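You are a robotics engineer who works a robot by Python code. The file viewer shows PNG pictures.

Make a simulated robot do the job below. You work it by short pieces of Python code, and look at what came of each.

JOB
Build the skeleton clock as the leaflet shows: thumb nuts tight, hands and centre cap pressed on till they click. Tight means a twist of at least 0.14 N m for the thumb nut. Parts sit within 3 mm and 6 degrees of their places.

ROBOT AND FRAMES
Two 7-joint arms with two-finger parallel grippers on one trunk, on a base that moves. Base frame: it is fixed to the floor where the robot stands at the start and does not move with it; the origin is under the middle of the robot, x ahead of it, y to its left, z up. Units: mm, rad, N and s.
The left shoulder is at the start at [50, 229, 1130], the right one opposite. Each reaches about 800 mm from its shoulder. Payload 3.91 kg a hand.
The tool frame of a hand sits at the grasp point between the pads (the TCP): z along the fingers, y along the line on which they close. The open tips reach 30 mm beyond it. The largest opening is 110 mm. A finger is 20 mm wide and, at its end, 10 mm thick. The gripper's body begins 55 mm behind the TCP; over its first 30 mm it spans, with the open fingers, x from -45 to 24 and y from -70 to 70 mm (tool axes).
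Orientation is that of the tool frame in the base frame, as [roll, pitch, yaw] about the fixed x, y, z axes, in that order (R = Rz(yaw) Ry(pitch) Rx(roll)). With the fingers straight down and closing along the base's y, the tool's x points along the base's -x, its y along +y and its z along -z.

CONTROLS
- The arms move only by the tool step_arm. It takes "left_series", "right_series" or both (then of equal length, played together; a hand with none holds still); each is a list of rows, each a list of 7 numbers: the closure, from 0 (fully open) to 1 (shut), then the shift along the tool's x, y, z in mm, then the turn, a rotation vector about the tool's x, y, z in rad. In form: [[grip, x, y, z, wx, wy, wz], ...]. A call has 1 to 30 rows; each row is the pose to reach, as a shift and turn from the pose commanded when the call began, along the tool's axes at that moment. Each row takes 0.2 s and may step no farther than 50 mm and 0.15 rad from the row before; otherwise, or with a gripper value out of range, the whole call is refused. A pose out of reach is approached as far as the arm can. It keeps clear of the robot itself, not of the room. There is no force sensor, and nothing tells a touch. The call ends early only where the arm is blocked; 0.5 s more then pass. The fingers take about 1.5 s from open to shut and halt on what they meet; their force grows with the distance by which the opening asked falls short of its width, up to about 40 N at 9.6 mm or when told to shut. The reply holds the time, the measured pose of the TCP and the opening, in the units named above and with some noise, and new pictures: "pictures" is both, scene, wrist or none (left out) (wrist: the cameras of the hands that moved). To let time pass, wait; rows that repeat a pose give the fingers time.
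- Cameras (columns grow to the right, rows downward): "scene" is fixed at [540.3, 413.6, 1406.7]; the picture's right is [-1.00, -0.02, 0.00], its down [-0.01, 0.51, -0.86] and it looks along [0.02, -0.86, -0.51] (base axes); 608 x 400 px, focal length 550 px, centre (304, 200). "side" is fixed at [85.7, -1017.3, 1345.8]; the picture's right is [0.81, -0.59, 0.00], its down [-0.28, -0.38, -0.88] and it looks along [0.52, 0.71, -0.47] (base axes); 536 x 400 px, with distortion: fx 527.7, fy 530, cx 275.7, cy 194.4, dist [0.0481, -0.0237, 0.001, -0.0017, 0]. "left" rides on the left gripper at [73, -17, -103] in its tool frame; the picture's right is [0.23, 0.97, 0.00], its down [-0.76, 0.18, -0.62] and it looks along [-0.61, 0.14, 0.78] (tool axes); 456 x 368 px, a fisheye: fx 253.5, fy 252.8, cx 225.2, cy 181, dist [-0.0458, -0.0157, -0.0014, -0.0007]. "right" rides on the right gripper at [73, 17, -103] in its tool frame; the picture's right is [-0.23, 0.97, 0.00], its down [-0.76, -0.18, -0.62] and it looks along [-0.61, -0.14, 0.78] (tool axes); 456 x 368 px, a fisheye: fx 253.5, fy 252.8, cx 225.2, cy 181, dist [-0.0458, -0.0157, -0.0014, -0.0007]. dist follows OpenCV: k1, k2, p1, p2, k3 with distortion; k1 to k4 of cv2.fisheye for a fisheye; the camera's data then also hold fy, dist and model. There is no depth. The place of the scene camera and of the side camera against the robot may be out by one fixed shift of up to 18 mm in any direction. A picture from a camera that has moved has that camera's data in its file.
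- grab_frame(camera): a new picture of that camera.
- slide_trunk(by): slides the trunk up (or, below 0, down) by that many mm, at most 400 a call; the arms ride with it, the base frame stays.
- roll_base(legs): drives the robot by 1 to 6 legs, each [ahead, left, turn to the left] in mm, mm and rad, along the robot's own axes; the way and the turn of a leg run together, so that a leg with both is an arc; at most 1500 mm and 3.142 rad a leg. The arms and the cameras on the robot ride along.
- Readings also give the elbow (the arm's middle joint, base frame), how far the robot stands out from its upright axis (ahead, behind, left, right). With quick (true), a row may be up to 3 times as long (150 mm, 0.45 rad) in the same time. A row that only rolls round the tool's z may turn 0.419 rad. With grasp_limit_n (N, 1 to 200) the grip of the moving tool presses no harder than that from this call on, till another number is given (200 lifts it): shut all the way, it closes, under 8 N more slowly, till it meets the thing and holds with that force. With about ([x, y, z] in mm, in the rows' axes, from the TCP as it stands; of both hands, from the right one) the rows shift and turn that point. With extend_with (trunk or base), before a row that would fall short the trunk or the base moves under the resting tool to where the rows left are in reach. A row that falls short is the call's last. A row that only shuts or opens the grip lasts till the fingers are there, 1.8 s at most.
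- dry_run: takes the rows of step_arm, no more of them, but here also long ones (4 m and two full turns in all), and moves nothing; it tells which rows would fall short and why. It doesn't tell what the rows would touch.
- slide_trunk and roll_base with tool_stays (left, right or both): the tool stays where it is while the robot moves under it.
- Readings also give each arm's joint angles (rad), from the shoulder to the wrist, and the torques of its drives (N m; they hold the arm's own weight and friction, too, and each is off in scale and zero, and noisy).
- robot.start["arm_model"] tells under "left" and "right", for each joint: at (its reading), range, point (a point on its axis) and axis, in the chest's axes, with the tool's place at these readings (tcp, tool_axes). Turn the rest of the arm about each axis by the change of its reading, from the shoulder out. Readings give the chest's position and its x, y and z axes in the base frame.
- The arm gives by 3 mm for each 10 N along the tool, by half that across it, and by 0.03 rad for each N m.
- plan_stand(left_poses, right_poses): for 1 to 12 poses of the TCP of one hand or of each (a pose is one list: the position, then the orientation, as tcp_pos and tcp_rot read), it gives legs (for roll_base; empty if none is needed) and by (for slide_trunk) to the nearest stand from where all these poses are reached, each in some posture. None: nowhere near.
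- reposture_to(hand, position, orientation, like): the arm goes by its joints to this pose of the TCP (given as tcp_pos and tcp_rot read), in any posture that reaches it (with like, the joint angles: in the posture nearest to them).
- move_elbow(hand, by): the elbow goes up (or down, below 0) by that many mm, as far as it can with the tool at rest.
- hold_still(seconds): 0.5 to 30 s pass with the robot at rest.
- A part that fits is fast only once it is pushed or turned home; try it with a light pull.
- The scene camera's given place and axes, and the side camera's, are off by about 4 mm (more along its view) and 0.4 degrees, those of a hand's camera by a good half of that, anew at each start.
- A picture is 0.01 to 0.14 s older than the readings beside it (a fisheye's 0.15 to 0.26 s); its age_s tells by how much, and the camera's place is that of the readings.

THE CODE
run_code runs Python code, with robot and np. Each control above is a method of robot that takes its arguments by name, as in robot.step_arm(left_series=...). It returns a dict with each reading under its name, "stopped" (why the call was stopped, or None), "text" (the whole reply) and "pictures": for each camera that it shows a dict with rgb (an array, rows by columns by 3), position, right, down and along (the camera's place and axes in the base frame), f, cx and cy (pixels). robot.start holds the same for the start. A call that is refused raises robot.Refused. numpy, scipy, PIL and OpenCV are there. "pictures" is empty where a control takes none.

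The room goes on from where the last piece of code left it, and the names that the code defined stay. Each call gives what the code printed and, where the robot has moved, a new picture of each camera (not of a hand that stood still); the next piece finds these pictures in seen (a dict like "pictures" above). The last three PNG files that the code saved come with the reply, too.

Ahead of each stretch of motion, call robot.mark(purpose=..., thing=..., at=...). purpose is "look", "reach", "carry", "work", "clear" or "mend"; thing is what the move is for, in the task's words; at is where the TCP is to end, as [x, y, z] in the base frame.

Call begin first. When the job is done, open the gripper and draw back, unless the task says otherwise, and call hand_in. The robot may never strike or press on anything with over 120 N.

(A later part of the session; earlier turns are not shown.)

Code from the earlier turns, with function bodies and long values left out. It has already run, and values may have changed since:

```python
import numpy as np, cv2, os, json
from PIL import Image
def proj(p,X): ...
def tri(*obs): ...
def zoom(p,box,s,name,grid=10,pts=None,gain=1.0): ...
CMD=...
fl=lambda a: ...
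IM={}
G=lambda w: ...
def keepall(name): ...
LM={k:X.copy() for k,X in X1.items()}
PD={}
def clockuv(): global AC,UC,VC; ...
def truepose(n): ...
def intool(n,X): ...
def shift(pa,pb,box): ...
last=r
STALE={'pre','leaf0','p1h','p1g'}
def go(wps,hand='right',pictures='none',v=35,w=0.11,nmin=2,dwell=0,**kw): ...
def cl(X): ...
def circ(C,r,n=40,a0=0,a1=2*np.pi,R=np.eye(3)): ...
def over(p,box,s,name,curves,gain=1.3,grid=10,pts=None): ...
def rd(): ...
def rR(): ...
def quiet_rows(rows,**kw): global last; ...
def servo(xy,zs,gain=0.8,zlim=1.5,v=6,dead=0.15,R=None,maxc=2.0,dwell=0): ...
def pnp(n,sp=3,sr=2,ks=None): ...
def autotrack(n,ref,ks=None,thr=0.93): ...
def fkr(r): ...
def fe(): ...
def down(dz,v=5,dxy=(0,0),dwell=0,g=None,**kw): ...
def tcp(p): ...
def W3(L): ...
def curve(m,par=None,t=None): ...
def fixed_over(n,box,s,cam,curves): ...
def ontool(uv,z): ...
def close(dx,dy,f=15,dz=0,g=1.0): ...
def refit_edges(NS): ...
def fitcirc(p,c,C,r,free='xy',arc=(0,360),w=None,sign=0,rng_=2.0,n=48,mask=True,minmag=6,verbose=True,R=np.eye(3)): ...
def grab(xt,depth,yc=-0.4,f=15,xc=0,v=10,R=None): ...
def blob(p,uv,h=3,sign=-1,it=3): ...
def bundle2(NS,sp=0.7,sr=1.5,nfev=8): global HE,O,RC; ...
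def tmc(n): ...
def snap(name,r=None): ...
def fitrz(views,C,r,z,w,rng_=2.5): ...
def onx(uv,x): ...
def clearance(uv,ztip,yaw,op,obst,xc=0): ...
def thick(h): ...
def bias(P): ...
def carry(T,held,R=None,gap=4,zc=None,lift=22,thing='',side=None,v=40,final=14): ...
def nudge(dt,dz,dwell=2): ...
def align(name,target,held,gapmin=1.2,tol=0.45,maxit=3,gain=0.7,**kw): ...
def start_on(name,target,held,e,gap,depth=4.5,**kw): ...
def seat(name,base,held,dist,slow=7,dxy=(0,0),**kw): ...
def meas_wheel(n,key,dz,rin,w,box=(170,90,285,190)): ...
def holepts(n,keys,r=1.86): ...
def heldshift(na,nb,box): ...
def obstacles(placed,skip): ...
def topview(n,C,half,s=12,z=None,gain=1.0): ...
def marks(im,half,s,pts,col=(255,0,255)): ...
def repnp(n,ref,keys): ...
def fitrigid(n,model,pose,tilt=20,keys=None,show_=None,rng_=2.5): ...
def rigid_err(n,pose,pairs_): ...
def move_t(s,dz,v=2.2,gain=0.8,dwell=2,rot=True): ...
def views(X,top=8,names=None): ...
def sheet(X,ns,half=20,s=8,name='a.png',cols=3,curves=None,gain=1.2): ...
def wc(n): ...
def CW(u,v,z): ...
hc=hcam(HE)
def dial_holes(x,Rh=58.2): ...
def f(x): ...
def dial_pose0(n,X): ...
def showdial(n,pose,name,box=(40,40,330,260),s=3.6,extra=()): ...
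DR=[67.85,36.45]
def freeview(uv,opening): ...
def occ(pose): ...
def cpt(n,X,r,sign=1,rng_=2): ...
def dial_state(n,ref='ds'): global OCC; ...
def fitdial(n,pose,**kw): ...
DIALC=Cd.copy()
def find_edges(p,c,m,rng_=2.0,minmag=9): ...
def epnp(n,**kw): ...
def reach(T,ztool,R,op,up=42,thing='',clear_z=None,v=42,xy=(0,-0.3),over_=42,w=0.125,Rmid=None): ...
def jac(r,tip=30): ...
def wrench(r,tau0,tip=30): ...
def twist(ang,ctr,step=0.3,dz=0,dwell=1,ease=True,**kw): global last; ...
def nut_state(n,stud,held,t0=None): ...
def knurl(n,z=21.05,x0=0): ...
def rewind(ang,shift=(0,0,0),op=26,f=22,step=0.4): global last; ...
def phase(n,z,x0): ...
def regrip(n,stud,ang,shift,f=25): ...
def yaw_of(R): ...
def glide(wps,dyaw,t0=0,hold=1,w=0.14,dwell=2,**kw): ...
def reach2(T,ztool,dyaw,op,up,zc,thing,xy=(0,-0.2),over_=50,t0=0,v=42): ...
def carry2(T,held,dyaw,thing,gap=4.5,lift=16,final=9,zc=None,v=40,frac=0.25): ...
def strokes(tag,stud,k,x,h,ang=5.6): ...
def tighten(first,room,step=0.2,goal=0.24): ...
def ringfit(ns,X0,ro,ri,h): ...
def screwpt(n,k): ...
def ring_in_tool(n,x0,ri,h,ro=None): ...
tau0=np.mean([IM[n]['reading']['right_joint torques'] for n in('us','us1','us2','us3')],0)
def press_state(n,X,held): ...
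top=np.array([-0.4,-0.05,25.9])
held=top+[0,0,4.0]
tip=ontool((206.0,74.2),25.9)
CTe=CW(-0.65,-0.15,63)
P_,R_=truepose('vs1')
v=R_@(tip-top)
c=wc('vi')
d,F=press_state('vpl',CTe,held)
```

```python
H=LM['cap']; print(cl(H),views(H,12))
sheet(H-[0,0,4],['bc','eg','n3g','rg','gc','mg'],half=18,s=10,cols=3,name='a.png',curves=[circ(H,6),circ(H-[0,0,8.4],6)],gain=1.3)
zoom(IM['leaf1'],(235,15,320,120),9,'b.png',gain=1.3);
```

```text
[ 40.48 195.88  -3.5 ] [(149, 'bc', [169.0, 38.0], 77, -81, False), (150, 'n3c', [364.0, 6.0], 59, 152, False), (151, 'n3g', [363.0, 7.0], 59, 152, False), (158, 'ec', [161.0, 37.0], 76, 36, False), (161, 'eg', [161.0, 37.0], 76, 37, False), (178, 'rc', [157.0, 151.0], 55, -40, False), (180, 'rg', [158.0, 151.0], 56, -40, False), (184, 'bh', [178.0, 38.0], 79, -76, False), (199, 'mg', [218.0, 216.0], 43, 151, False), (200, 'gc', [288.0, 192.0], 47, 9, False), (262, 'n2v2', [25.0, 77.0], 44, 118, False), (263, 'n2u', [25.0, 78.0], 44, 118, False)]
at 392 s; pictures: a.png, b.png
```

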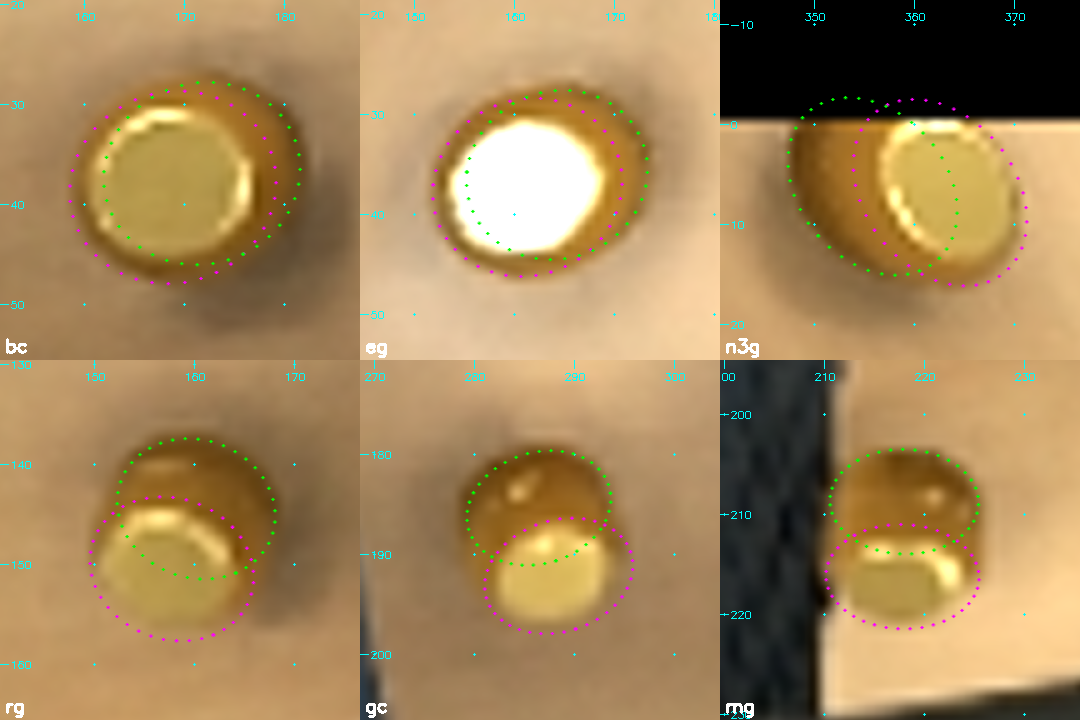

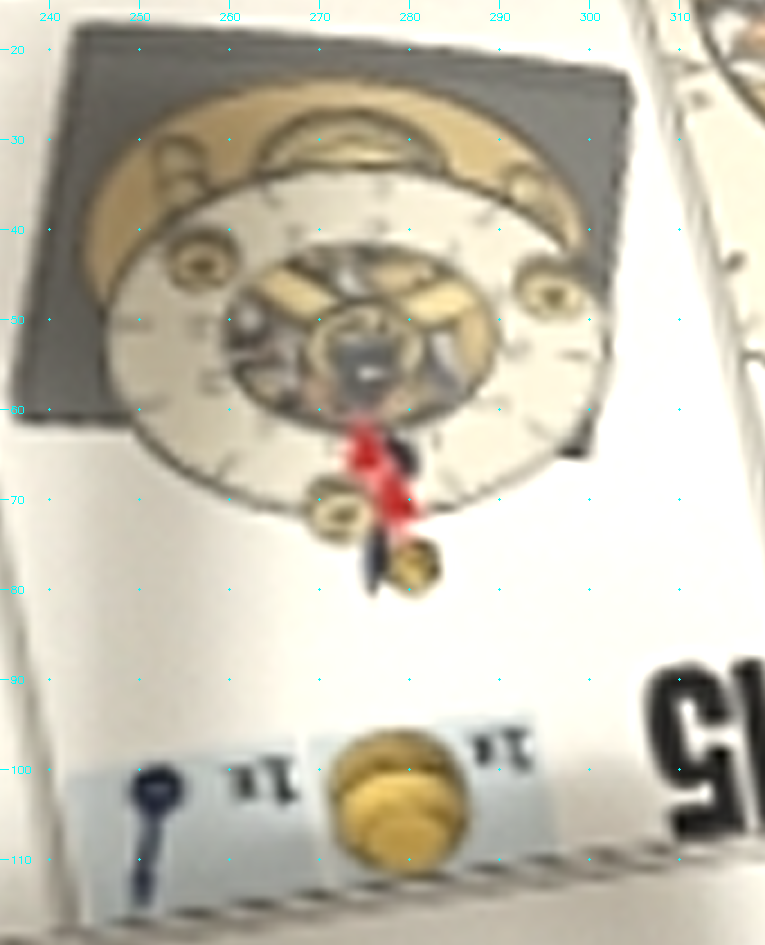

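```python
robot.mark(purpose='work',thing='minute hand',at=fl(CMD['right']['P']-[0,0,2.4]))
down(2.4,v=1.2,dwell=1,dxy=(CMD['right']['R']@np.r_[0.4,0,0])[:2]); print(wrench(last,tau0))
robot.mark(purpose='clear',thing='minute hand',at=fl(CMD['right']['P']+[0,0,18]))
r=quiet_rows([[G(22),0,0,0,0,0,0]]); snap('vr'); epnp('vr',verbose=False); c=wc('vr'); print(intool('vr',CTe)-held)
over(IM['vr'],(185,60,270,170),9,'b.png',[proj(c,circ(CW(-0.6,0,61.3),7)),proj(c,circ(CTe,3.4)),proj(c,np.array([CW(46.5,0,61.3),CW(32.6,0,53.8)]))],gain=1.4);
r=reach2(LM['cap'],24.6,0.0,22,18,CMD['right']['P'][2]+26,'centre cap',over_=52,xy=(0.3,0))
```

```text
down 2.4 fk [ 558.9  -403.67  901.93] lag [ 0.07 -0.04  0.35] fk-cmd [ 0.18 -0.05 -0.94] op 12.3 tau [8.12, 0.28, 5.45, 0.32, -0.03, 0.08, -0.01] 
[ 0.2   0.15 -2.66  0.02]
[ 0.34 -0.17 -6.82]
rows 13
t 396.3 stopped None tcp [ 632.8 -218.1  836.7] err [ 1.39 -1.12  1.06] rot err mrad [-0.58  0.1   3.46] open 21.6
   q [1.417, 0.503, -1.691, 1.71, 1.407, -1.4, -1.745] tau [13.74, 0.06, 6.54, 1.18, -0.12, 0.03, 0.0] chest [186.6, -127.9, 1128.3]
at 396 s; pictures: scene, right, side, b.png
```

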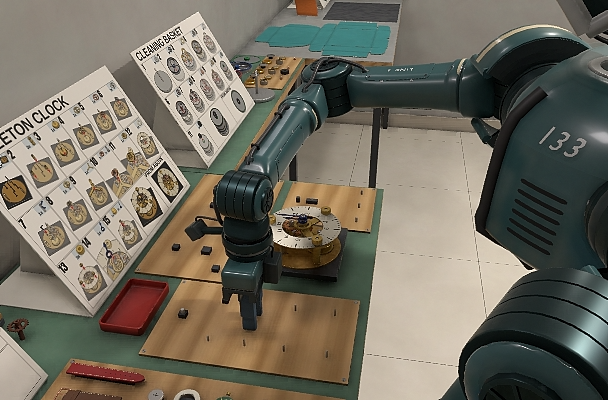

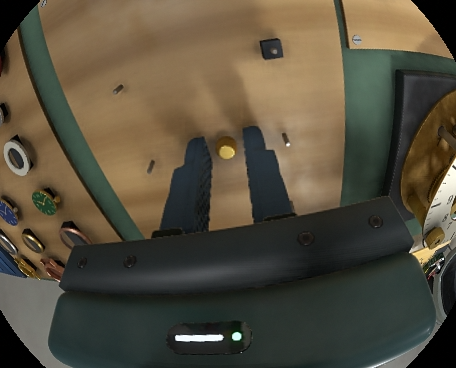

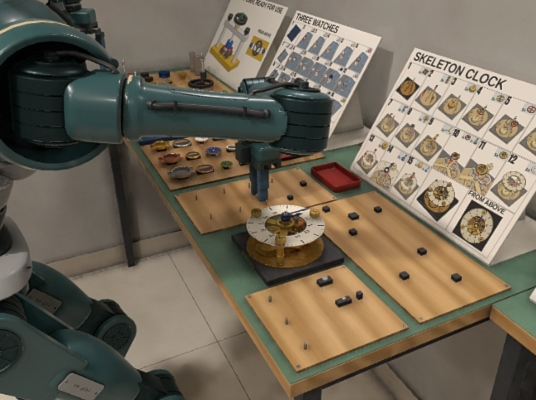

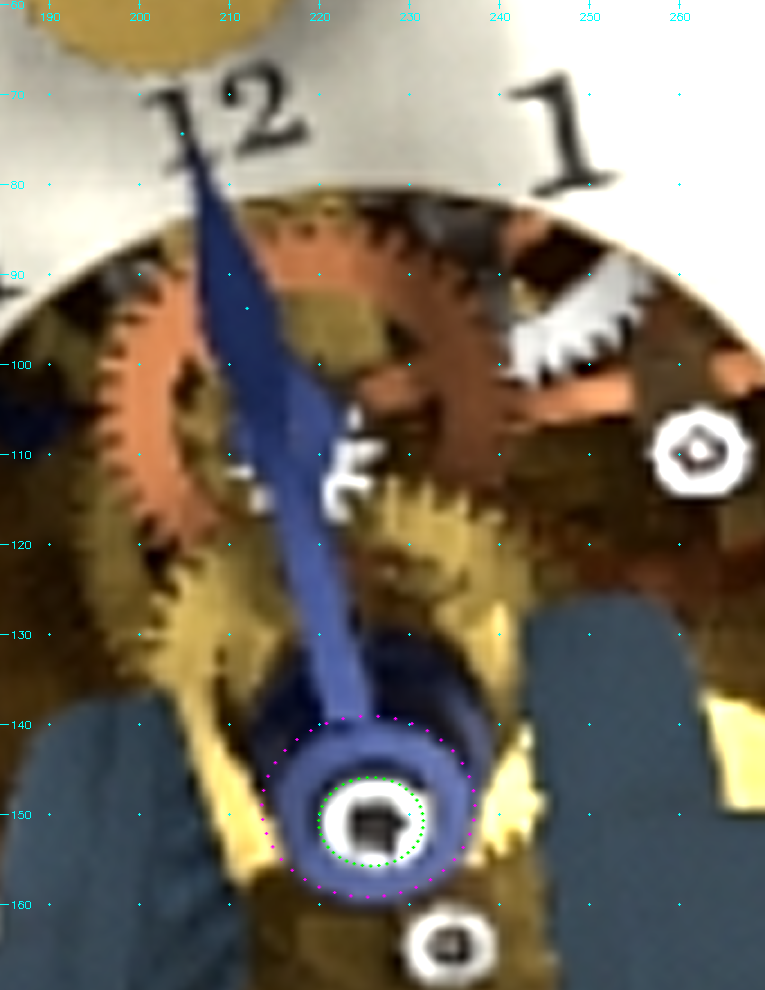

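```python
keepall('kg'); epnp('kg',sp=2); epnp('kg',sp=2,pts={'screwB':screwpt('kg','screwB')}); print('tmc',tmc('kg'),fe()); c=wc('kg')
xt=intool('kg',LM['cap']); print('cap top',xt,'board',intool('kg',np.r_[LM['cap'][:2],804.1]))
t1=fitcirc(IM['kg'],hc,xt,4.3,'xyr',sign=1,mask=False,minmag=3,arc=(-100,100)); t2=fitcirc(IM['kg'],hc,xt+[0,0,8.4],6,'xyr',w=np.array([0,-0.3,-1]),mask=False,minmag=3,arc=(-80,80))
over(IM['kg'],(205,125,250,170),20,'b.png',[proj(hc,circ(xt,4.3)),proj(hc,circ(xt+[0,0,2.3],6)),proj(hc,circ(xt+[0,0,8.4],6))],gain=1.3,grid=5);
```

```text
kg d [-0.71  0.62  0.29  0.16 -0.12  0.13] sd [0.39 0.17 0.16] rim:34/0.0/0.2 Aright:29/0.6/0.6 Aleft:39/-0.0/0.1 Bleft:4/0.9/0.9 dialO:15/-1.0/1.0 dialI:18/-0.3/0.3
kg d [ 0.82  1.33  0.96 -2.82  1.01 -1.22] sd [0.24 0.16 0.23] rim:35/0.1/0.2 Aright:29/0.1/0.1 Aleft:40/1.1/1.1 Bnear:17/0.6/0.6 dialO:15/-1.2/1.2 dialI:17/-0.7/0.7
tmc [2.21 0.21 2.02] [ 0.33 -0.3   2.67]
cap top [-1.2   0.19 25.11] board [-1.2   0.16 33.56]
circle [-1.98 -0.37 25.11  4.34] n 48 mad 0.16
circle [-1.93 -0.57 33.51  6.48] n 48 mad 0.16
at 396 s; pictures: b.png
```

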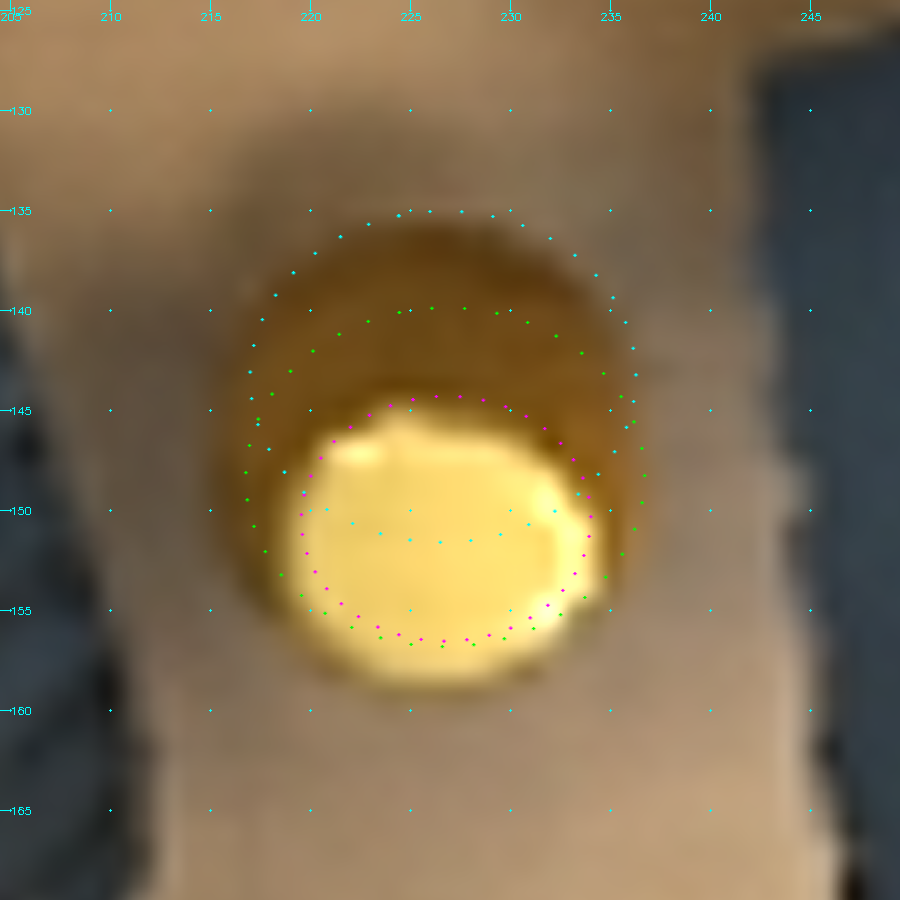

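```python
c=CMD['right']; robot.mark(purpose='reach',thing='centre cap',at=fl(c['P']+c['R']@np.r_[-1.5,0,1.2]))
r=close(-1.5,0,f=28,dz=1.2)
snap('kc'); epnp('kc',sp=2,skip=('dialO','dialI')); epnp('kc',sp=2,skip=('dialO','dialI'),pts={'screwB':screwpt('kc','screwB')}); c=wc('kc')
xt=intool('kc',LM['cap']); print('cap top',xt,'board',intool('kc',np.r_[LM['cap'][:2],804.1]),'fk',fkr(last)[0],last['right_tcp_pos'])
t1=fitcirc(IM['kc'],hc,xt,4.35,'xy',sign=1,mask=False,minmag=3,arc=(-100,100)); t2=fitcirc(IM['kc'],hc,np.r_[xt[0],0,xt[2]+8.4],6.4,'x',w=np.array([0,-0.3,-1]),mask=False,minmag=3,arc=(-50,50))
over(IM['kc'],(205,125,250,170),20,'b.png',[proj(hc,circ(t1[:3],4.35)),proj(hc,circ(t1[:3]+[0,0,2.3],6.4)),proj(hc,circ(t1[:3]+[0,0,8.4],6.4))],gain=1.5,grid=5);
```

```text
t 397.3 stopped None tcp [ 631.7 -217.   834.4] err [ 1.77 -0.27 -0.04] rot err mrad [-0.58  0.1   3.46] open 12.2
   q [1.414, 0.501, -1.693, 1.712, 1.403, -1.398, -1.74] tau [13.77, 0.3, 6.45, 0.84, -0.05, -0.02, -0.02] chest [186.6, -127.9, 1128.3]
kc d [ 1.15  2.16  3.53 -0.12  0.17  0.06] sd [0.29 0.21 0.36] rim:36/-0.0/0.1 Aright:30/-0.3/0.3 Bnear:16/0.1/0.1 Bleft:5/-0.4/0.4
kc d [ 1.03  2.17  3.47 -0.13  0.32  0.45] sd [0.23 0.18 0.34] rim:36/-0.0/0.1 Aright:30/-0.3/0.3 Bnear:16/0.2/0.2 Bleft:5/-0.3/0.3
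cap top [-0.01  2.02 25.32] board [-0.    2.01 33.77] fk [ 630.52 -216.37  836.64] [631.7, -217.0, 834.4]
circle [ 0.48  2.68 25.32  4.35] n 17 mad 0.41
circle [-1.14  0.   33.72  6.4 ] n 44 mad 0.15
at 397 s; pictures: scene, right, side, b.png
```

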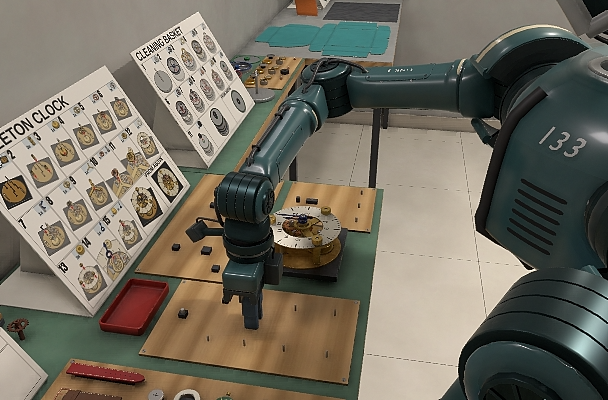

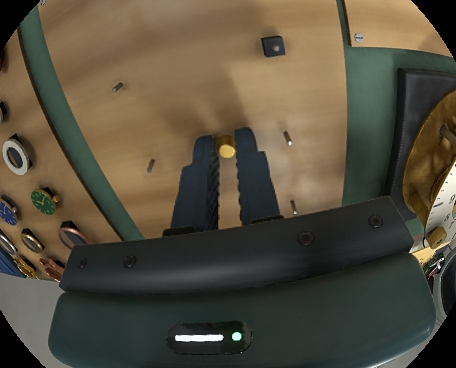

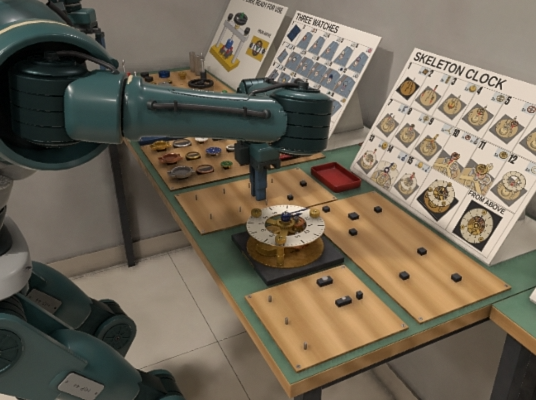

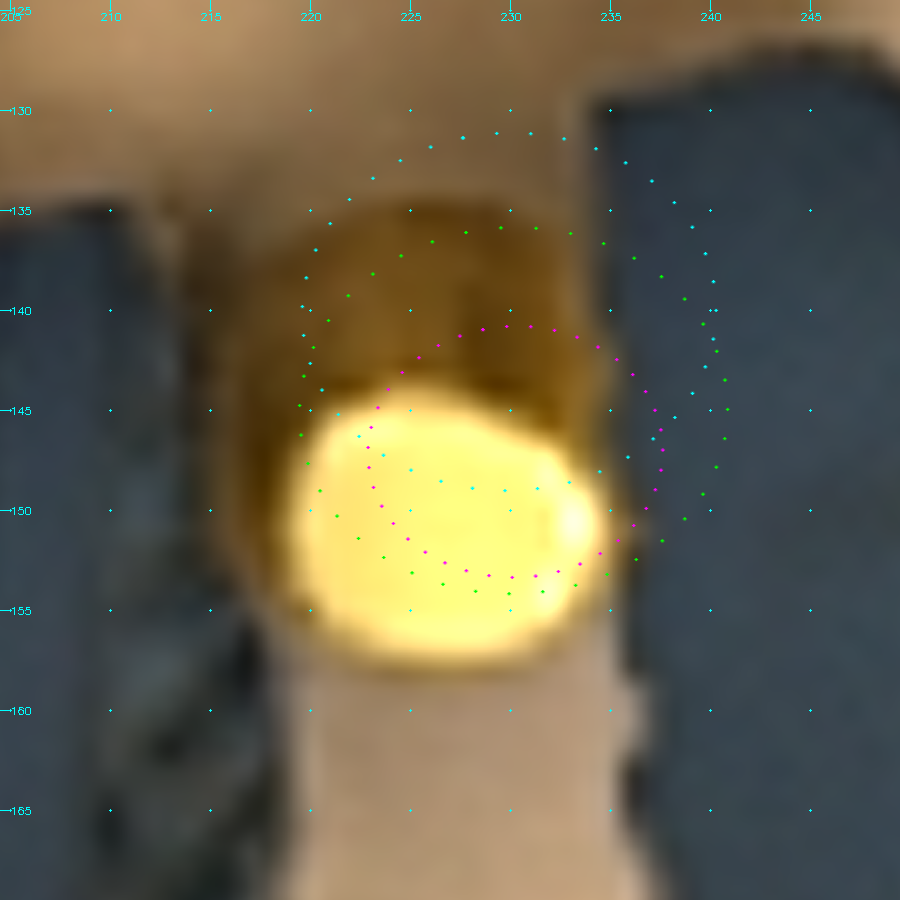

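```python
if isinstance(STALE,set): pass
epnp('kg',sp=2); Pk,Rk=truepose('kg'); Pg=Pk+IM['kc']['cmd']['P']-IM['kg']['cmd']['P']; d0=np.r_[Pg-tcp(IM['kc'])[0],PD['kg'][3:]]
epnp('kc',sp=3,d0=d0); xt=intool('kc',LM['cap']); print('kg',intool('kg',LM['cap']),'kc',xt)
t1=fitcirc(IM['kc'],hc,ontool((226.4,150.9),xt[2]),4.4,'xyr',sign=1,mask=False,minmag=3); t2=fitcirc(IM['kc'],hc,np.r_[t1[0],0,xt[2]+8.4],6.4,'x',w=np.array([0,-0.3,-1]),mask=False,minmag=3,arc=(-50,50))
# the cap's height, from all views of its flat top
ob=[]
for n in('bc','eg','rg','gc','mg','kg'):
    u,xx=cpt(n,LM['cap'],4.35); ob.append((wc(n),u))
print(tri(*ob))
```

```text
kg d [-0.71  0.62  0.29  0.16 -0.12  0.13] sd [0.39 0.17 0.16] rim:34/0.0/0.2 Aright:29/0.6/0.6 Aleft:39/-0.0/0.1 Bleft:4/0.9/0.9 dialO:15/-1.0/1.0 dialI:18/-0.3/0.3
kc d [-0.77  0.8   1.32 -0.36  0.37  0.5 ] sd [0.4  0.18 0.16] rim:35/0.1/0.2 Aright:29/0.6/0.6 Aleft:39/0.1/0.1 Bnear:4/1.4/1.4 Bleft:4/-1.0/1.0 dialO:14/-0.9/0.9 dialI:10/-0.4/0.4
kg [ 0.18 -0.69 24.44] kc [ 1.54  0.37 23.17]
circle [-0.36  0.21 23.17  4.48] n 48 mad 0.21
circle [-0.01  0.   31.57  6.4 ] n 43 mad 0.1
(array([ 631.91, -216.99,  812.92]), [array([-0.51, -0.07]), array([ 0.87, -0.21]), array([-0.31,  0.23]), array([0.49, 0.03]), array([0.36, 0.77]), array([-1.06, -1.83])])
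at 397 s; pictures: none, as the robot has not moved
```

```python
top=np.array([-0.3,0.12,23.2]); held=np.array([-0.25,0.1,31.8]); PT=CW(-0.6,-0.15,66.6)
if isinstance(STALE,set): STALE|={'kc','kg'}
r=carry2(PT,held,0.0,'centre cap',gap=4.5,lift=20,final=6,frac=0.3)
```

```text
rows 13
t 400.0 stopped None tcp [ 559.1 -400.7  917.9] err [ 0.57  2.71 -0.01] rot err mrad [-0.58  0.1   3.46] open 12.2
   q [1.534, 1.185, -1.597, 2.149, 1.525, -1.529, -2.009] tau [9.32, -0.11, 5.96, 0.63, -0.05, 0.0, 0.03] chest [186.6, -127.9, 1128.3]
at 400 s; pictures: scene, right, side
```

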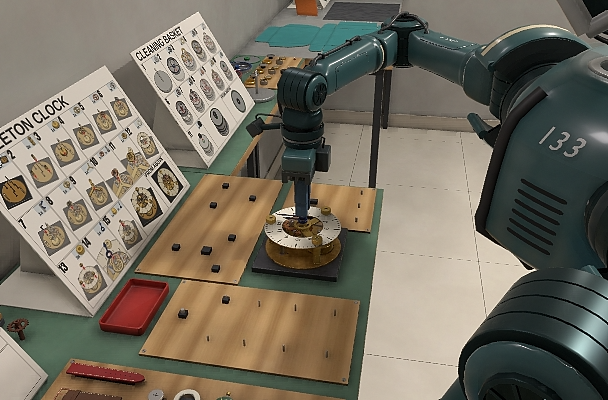

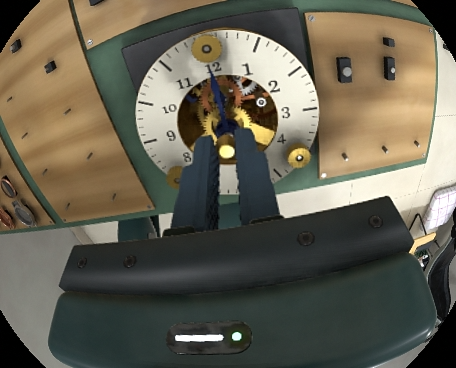

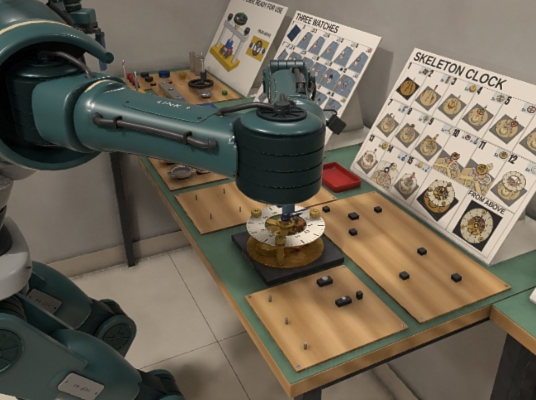

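```python
keepall('ks'); epnp('ks'); c=wc('ks'); print('tmc',tmc('ks'),'fe',fe()); x=intool('ks',PT); print('pin-held',x-held)
t1=fitcirc(IM['ks'],hc,top,4.4,'xyr',sign=1,mask=False,minmag=3)
over(IM['ks'],(200,110,255,170),15,'b.png',[proj(hc,circ(top,4.4)),proj(hc,circ(held,6.4)),proj(c,circ(CW(-0.6,-0.15,61),7)),proj(c,circ(PT,1.5))],gain=1.5);
# the pin's tip in the open pictures at this heading
Image.fromarray(np.hstack([over(IM[n],(212,138,240,166),12,None,[proj(wc(n),circ(PT,1.5)),proj(wc(n),circ(CTe,3.4))],gain=0.9,grid=5) for n in('ur','vp2','vr')])).save('a.png')
```

```text
ks d [ 0.48 -1.62  0.49 -0.43 -0.83  0.54] sd [0.09 0.08 0.11] Cnear:32/0.5/0.5 Cfar:26/-0.4/0.4 Cleft:22/0.0/0.2 Cright:31/-0.0/0.1 Aright:52/0.3/0.3 Aleft:36/0.0/0.0 Anear:33/0.5/0.5 Bnear:23/0.7/0.7 Bleft:11/0.1/0.1 dialO:91/0.0/0.1 dialI:81/-0.0/0.1
tmc [1.04 1.09 0.48] fe [0.6  2.01 1.18]
pin-held [-0.2   0.83  3.94]
circle [-0.55  0.1  23.2   4.48] n 48 mad 0.1
at 400 s; pictures: b.png, a.png
```

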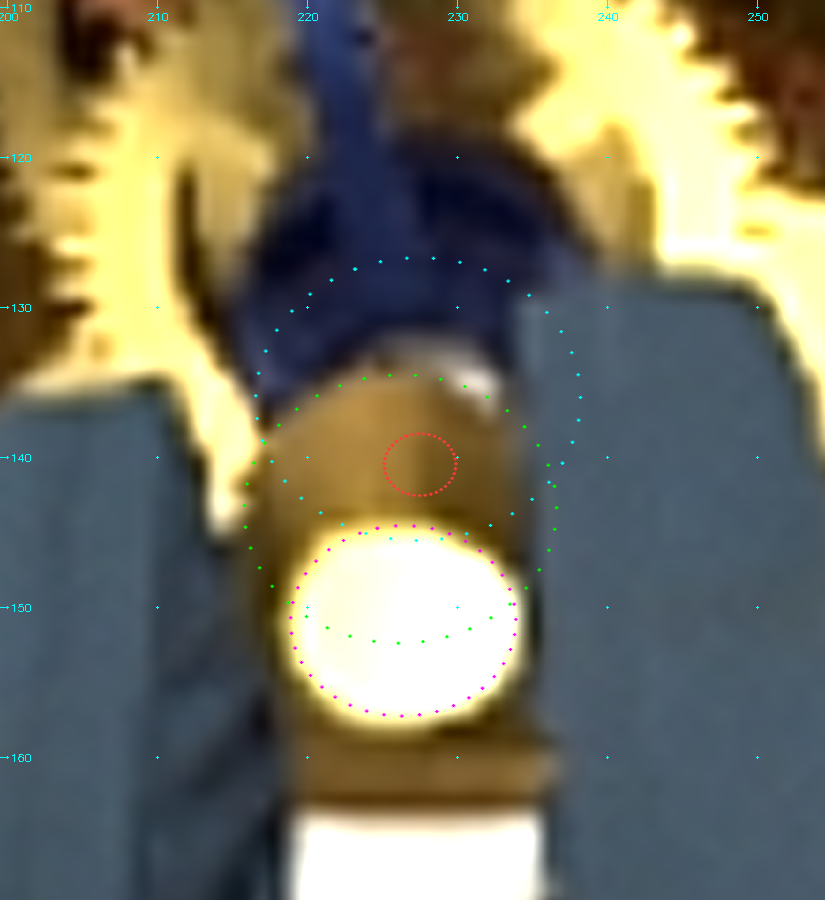

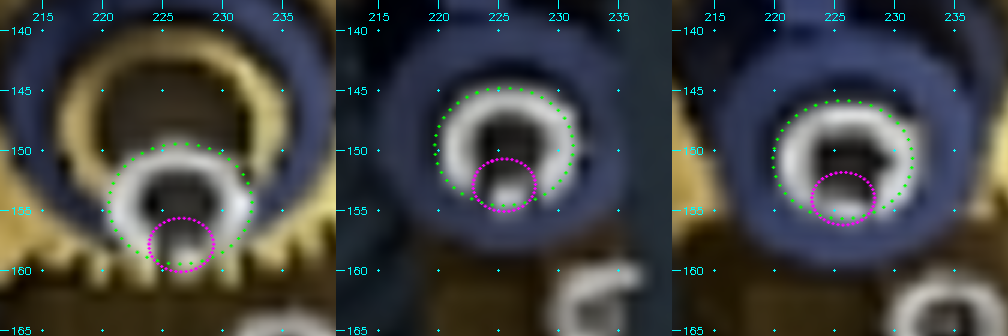

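```python
held=np.array([-0.35,0.1,31.8]); e=(x-held)[:2]; nudge(0.6*e,2.4); snap('ks1'); epnp('ks1',verbose=False); x=intool('ks1',PT); print('pin-held',x-held)
e=(x-held)[:2]
if np.linalg.norm(e)<0.6:
    robot.mark(purpose='work',thing='centre cap',at=fl(CMD['right']['P']-[0,0,6]))
    move_t(np.r_[e,0],(x-held)[2]+2.6,v=1.4,gain=0.4); d,F=press_state('ki',PT,held); fitcirc(IM['ki'],hc,top,4.4,'xyr',sign=1,mask=False,minmag=3)
```

```text
pin-held [-0.18 -0.02  2.16]
lag [-0.57  0.45  0.9 ] tau [8.8, 0.05, 5.2, 0.17, -0.21, -0.03, -0.01] op 12.2
ki target-held [ 0.54 -0.4  -2.63] F tool [0.68 0.57 2.76] tmc [0.42 0.44 1.08] op 12.2
circle [-0.52  0.08 23.2   4.44] n 48 mad 0.1
at 402 s; pictures: scene, right, side
```

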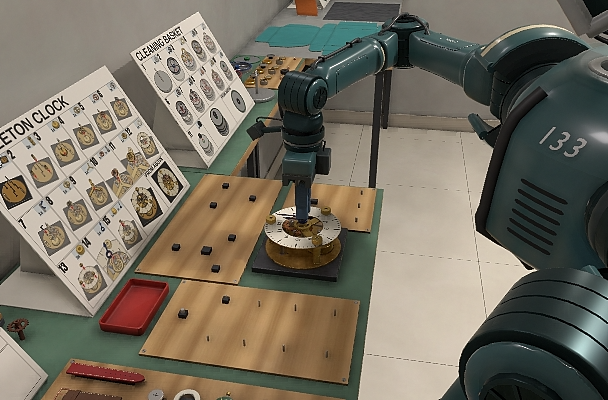

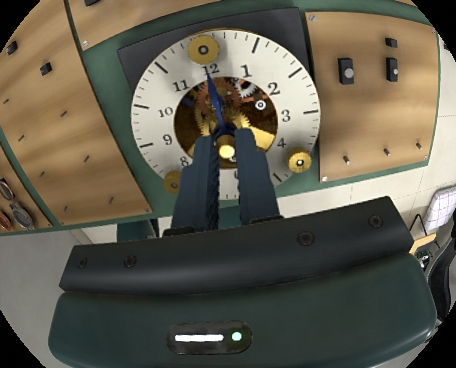

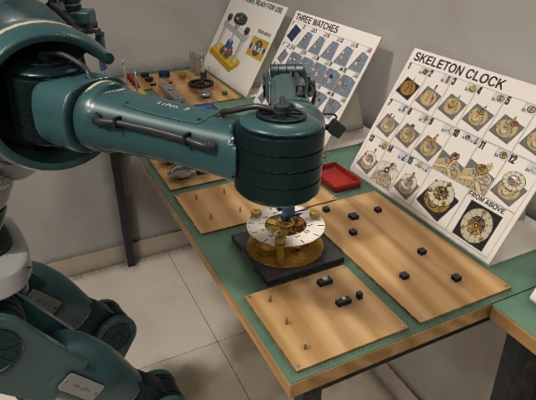

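```python
down(2.0,v=1.0,dwell=1,grasp_limit_n=38); d,F=press_state('kp1',PT,held); fitcirc(IM['kp1'],hc,top,4.4,'xyr',sign=1,mask=False,minmag=3)
down(2.0,v=1.0,dwell=1); d,F=press_state('kp2',PT,held); fitcirc(IM['kp2'],hc,top,4.4,'xyr',sign=1,mask=False,minmag=3)
down(2.5,v=1.25,dwell=1); d,F=press_state('kp3',PT,held); fitcirc(IM['kp3'],hc,top,4.4,'xyr',sign=1,mask=False,minmag=3)
Image.fromarray(np.hstack([zoom(IM[n],(205,115,247,168),6,None,gain=1.6) for n in('ki','kp1','kp2','kp3')])).save('a.png')
```

```text
down 2.0 fk [ 558.39 -402.73  912.95] lag [-0.17 -0.02  1.56] fk-cmd [0.06 1.14 4.2 ] op 11.8 tau [7.34, 1.1, 4.37, -0.05, -0.33, -0.14, 0.01] 
kp1 target-held [ 0.52 -0.42 -2.88] F tool [0.97 1.31 6.11] tmc [0.41 0.39 2.82] op 11.8
circle [-0.51  0.07 23.2   4.44] n 48 mad 0.11
down 2.0 fk [ 557.4  -403.73  910.91] lag [-0.98 -1.01 -0.03] fk-cmd [-0.92  0.14  4.17] op 11.8 tau [6.85, 0.52, 3.8, -0.36, -0.74, -0.08, 0.06] 
kp2 target-held [ 0.49 -0.44 -2.9 ] F tool [2.71 1.75 9.12] tmc [0.43 0.33 4.8 ] op 11.8
circle [-0.52  0.07 23.2   4.45] n 48 mad 0.1
down 2.5 fk [ 557.05 -403.26  910.63] lag [-0.35  0.48  2.22] fk-cmd [-1.27  0.62  6.39] op 11.8 tau [4.83, 0.87, 2.19, -0.09, -0.49, 0.21, -0.04] 
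kp3 target-held [ 0.98 -0.2  -3.67] F tool [ 2.29  0.19 15.22] tmc [-0.11  0.72  6.53] op 11.8
circle [-0.5   0.07 23.2   4.43] n 48 mad 0.1
at 404 s; pictures: scene, side, a.png
```

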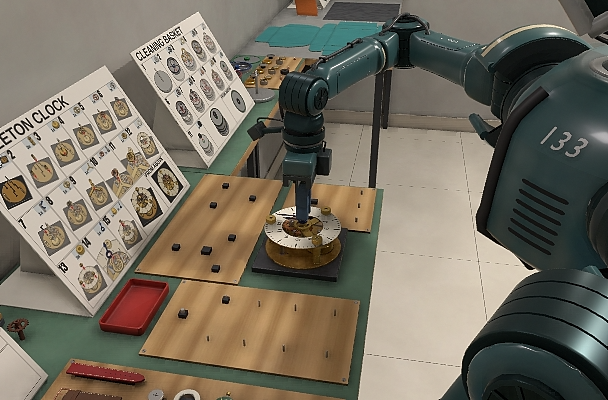

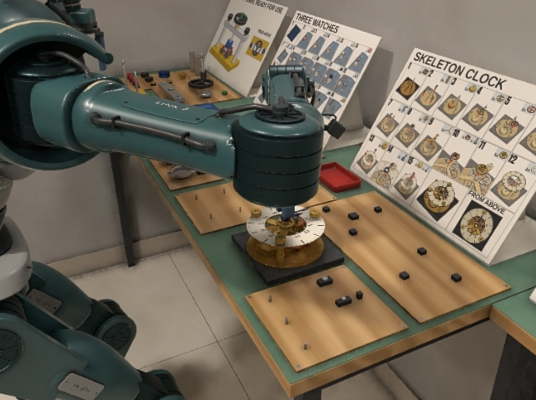

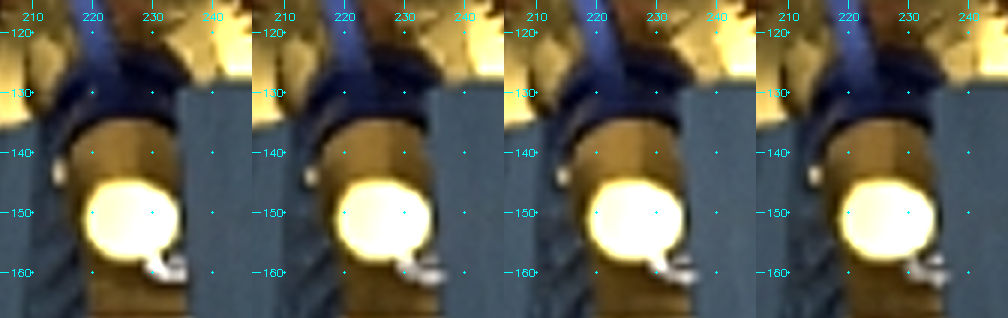

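```python
down(-9.3,v=3.1,dwell=2); d,F=press_state('kpl',PT,held); fitcirc(IM['kpl'],hc,top,4.4,'xyr',sign=1,mask=False,minmag=3)
for n in('ks1','ki','kp1','kp2','kp3','kpl'):
    x0=intool(n,DIALC); a=fitcirc(IM[n],hc,x0,DR[0],'xyz',w=np.array([-0.3,0.3,1.0]),n=160,rng_=2,verbose=False); print(n,'dial in tool',a[:3])
Image.fromarray(np.hstack([zoom(IM[n],(195,65,260,168),7,None,gain=1.6) for n in('kp3','kpl')])).save('a.png')
```

```text
down -9.3 fk [ 560.02 -402.45  910.71] lag [ 2.97  0.81 -9.22] fk-cmd [ 1.7   1.43 -2.83] op 11.8 tau [10.58, 1.74, 6.85, 0.09, -0.27, -0.65, 0.02] 
kpl target-held [ 0.93 -0.21 -3.74] F tool [-0.27  3.31 -4.67] tmc [ 0.09  0.64 -2.84] op 11.8
circle [-0.5   0.05 23.2   4.44] n 48 mad 0.1
ks1 dial in tool [-0.31  0.29 59.39]
ki dial in tool [ 0.35 -0.04 54.5 ]
kp1 dial in tool [ 0.31 -0.   54.36]
kp2 dial in tool [ 0.28  0.02 54.33]
kp3 dial in tool [ 0.7   0.22 53.42]
kpl dial in tool [ 0.82  0.25 53.47]
at 405 s; pictures: scene, side, a.png
```

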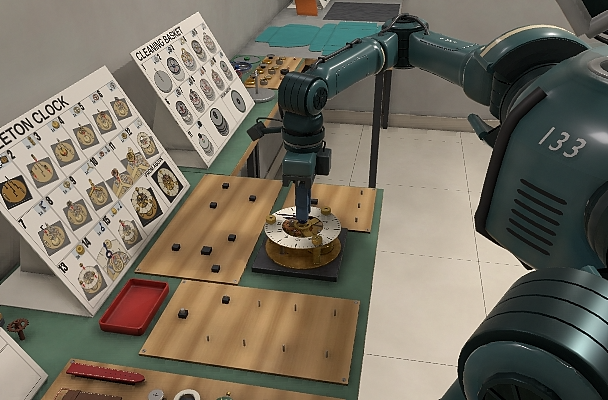

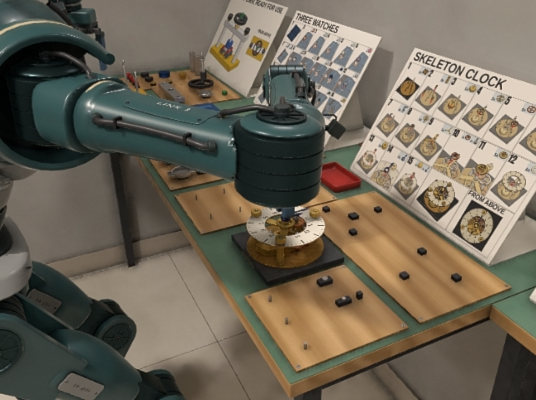

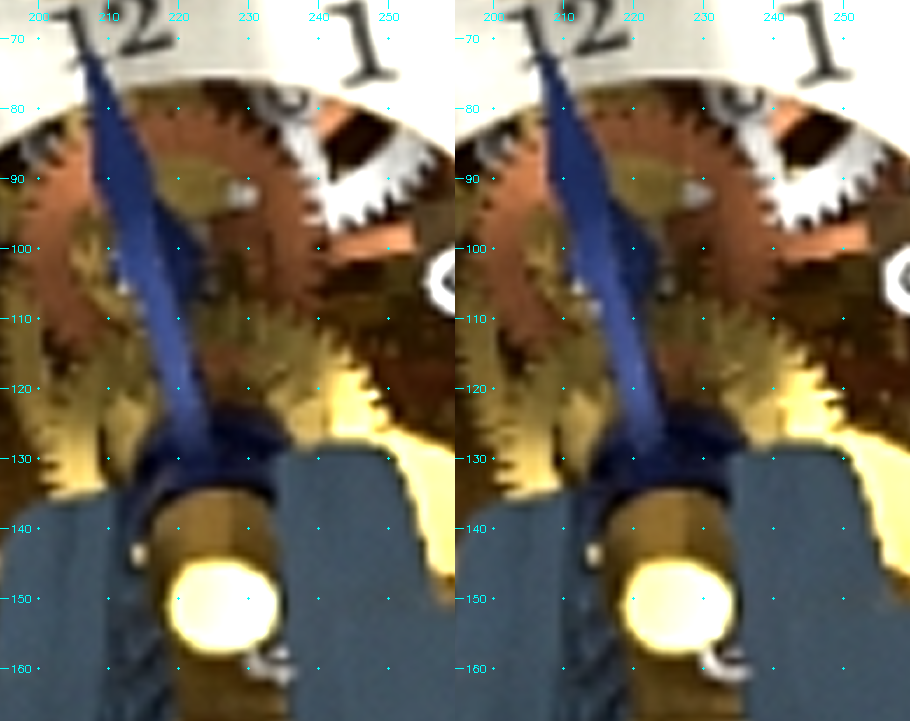

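```python
robot.mark(purpose='clear',thing='centre cap',at=fl(CMD['right']['P']+[0,0,45]))
r=quiet_rows([[G(30),0,0,0,0,0,0]])
c=CMD['right']; r=go([(c['P']+[0,0,14],c['R'],G(30),12),(c['P']+[0,0,45]-UC*22,c['R'],0.0,22)],dwell=2)
```

```text
t 407.1 stopped None tcp [ 538.8 -399.3  959.6] err [2.16 0.88 1.06] rot err mrad [-0.25 -5.03  2.46] open 109.9
   q [1.599, 1.227, -1.518, 2.232, 1.623, -1.625, -1.969] tau [8.57, 0.59, 5.89, 0.34, 0.05, -0.08, -0.07] chest [188.4, -128.0, 1126.5]
at 407 s; pictures: scene, right, side
```

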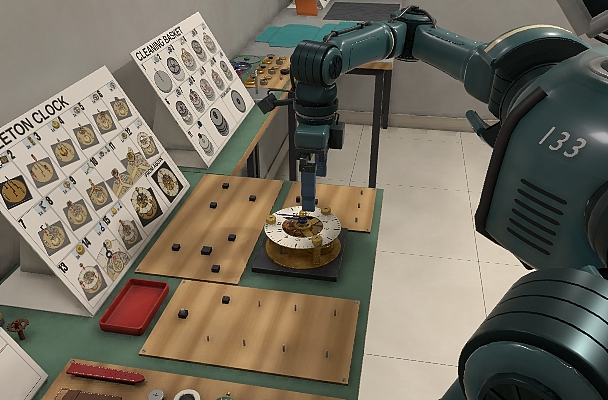

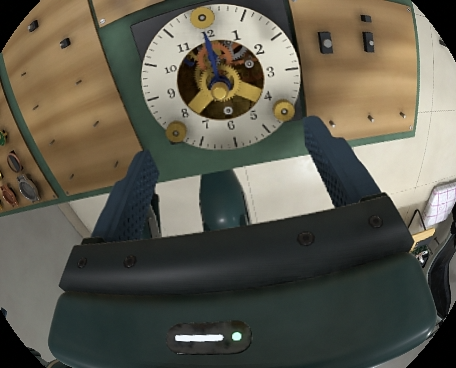

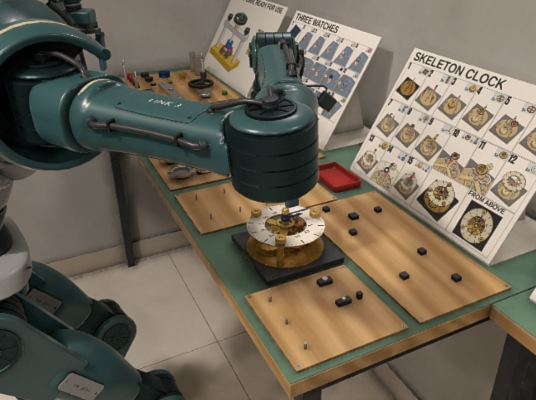

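```python
keepall('fin')
try:
    r=epnp('fin'); print(r)
except Exception as e:
    print('err',e)
p=IM['fin']
Image.fromarray(np.asarray(p['rgb'])).resize((456*3,368*3),Image.LANCZOS).save('fin.png')
try:
    im=topview('fin',CW(0,0,58),75,s=6)
    Image.fromarray(np.clip(np.asarray(im),0,255).astype(np.uint8)).save('fin_top.png')
except Exception as e:
    print('err',e)
print(list(IM.keys()))
```

```text
fin d [-0.6  -0.52 -0.07  1.11 -0.89 -0.23] sd [0.15 0.12 0.12] Cnear:17/0.7/0.7 Cleft:16/-0.2/0.2 Cright:33/0.1/0.1 Aright:40/0.2/0.2 Aleft:48/-0.1/0.1 Anear:13/0.4/0.4 Bnear:12/0.7/0.7 Bleft:7/-0.0/0.0 dialO:111/-0.0/0.1 dialI:119/-0.1/0.1
[-0.6  -0.52 -0.07  1.11 -0.89 -0.23]
['start', 'pre', 'leaf0', 'leaf1', 'p1h', 'p1h_scene', 'p1h_side', 'S0', 'D0', 'p1g', 'p1g_scene', 'p1g_side', 'p1g2', 'p1c', 'p1c_scene', 'p1c_side', 'p1s', 'p1s_scene', 'p1s_side', 'p1t', 'p1t_scene', 'p1t_side', 'p1u', 'p1u_scene', 'p1u_side', 'p2g', 'p2g_scene', 'p2g_side', 'p2s', 'p2s_scene', 'p2s_side', 'p3g', 'p3g_scene', 'p3g_side', 'p3s', 'p3s_scene', 'p3s_side', 'bh', 'bh_scene', 'bh_side', 'bc', 'bc_scene', 'bc_side', 'bs', 'bs_scene', 'bs_side', 'bs_0', 'bs_1', 'bs_2', 'bi', 'gg', 'gg_scene', 'gg_side', 'gc', 'gs', 'gs_scene', 'gs_side', 'gs_0', 'gs_1', 'gs_2', 'gi', 'gd', 'gr', 'rg', 'rg_scene', 'rg_side', 'rc', 'rs', 'rs_scene', 'rs_side', 'ri', 'rd', 'rr', 'wg', 'wg_scene', 'wg_side', 'wc', 'ws', 'ws_scene', 'ws_side', 'ws_0', 'ws_1', 'wi', 'wd', 'wr', 'ag', 'ag_scene', 'ag_side', 'ac', 'as', 'as_scene', 'as_side', 'ai', 'ad', 'ar', 'at', 'au', 'eg', 'eg_scene', 'eg_side', 'ec', 'es', 'es_scene', 'es_side', 'ei', 'ed', 'er', 'yg', 'yg_scene', 'yg_side', 'yc', 'ys', 'ys_scene', 'ys_side', 'yi', 'yj', 'yk', 'yr', 'cg', 'cg_scene', 'cg_side', 'cc', 'cc_scene', 'cc_side', 'cs', 'cs_scene',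 'cs_side', 'cs1', 'ci', 'cd', 'cr', 'mg', 'mg_scene', 'mg_side', 'mc', 'mc_scene', 'mc_side', 'ms', 'ms_scene', 'ms_side', 'ms1', 'mi', 'md', 'mr', 'hg', 'hg_scene', 'hg_side', 'hc', 'hc_scene', 'hc_side', 'hs', 'hs_scene', 'hs_side', 'hs1', 'hi', 'hj', 'hd', 'hr', 'dg', 'dg_scene', 'dg_side', 'dc', 'dc_scene', 'dc_side', 'ds', 'ds_scene', 'ds_side', 'ds1', 'ds2', 'di', 'dd', 'dr', 'dr_scene', 'dr_side', 'n1g', 'n1g_scene', 'n1g_side', 'n1c', 'n1c_scene', 'n1c_side', 'n1s', 'n1s_scene', 'n1s_side', 'n1s1', 'n1i', 'n1j', 'n1k', 'n1t1', 'n1t2', 'n1t3', 'n1u', 'n1v1', 'n1v2', 'n1p', 'n1v3', 'n1w', 'n1x', 'n1x_scene', 'n1x_side', 'n1y', 'n1z', 'n1z_scene', 'n1z_side', 'n1z2', 'n1aa', 'n1ab', 'n1ac', 'n1ad', 'n2g', 'n2g_scene', 'n2g_side', 'n2c', 'n2s', 'n2s_scene', 'n2s_side', 'n2s1', 'n2i', 'n2u', 'n2v0', 'n2v1', 'n2v2', 'n3g', 'n3g_scene', 'n3g_side', 'n3c', 'n3s', 'n3s_scene', 'n3s_side', 'n3s1', 'n3i', 'n3j', 'n3u', 'n3v0', 'n3v1', 'n3w', 'n3x', 'ug', 'ug_scene', 'ug_side', 'uc', 'us', 'us_scene', 'us_side', 'us1', 'us2', 'us3', 'ui', 'up1', 'up2', 'up3', 'up4', 'upl', 'ur', 'vg', 'vg_scene', 'vg_side', 'vc', 'vs', 'vs_scene', 'vs_side', 'vs1', 'vi', 'vp1', 'vp2', 'vp3', 'vp4', 'vpl', 'vr', 'kg', 'kg_scene', 'kg_side', 'kc', 'ks', 'ks_scene', 'ks_side', 'ks1', 'ki', 'kp1', 'kp2', 'kp3', 'kpl', 'fin', 'fin_scene', 'fin_side']
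at 407 s; pictures: fin.png, fin_top.png
```

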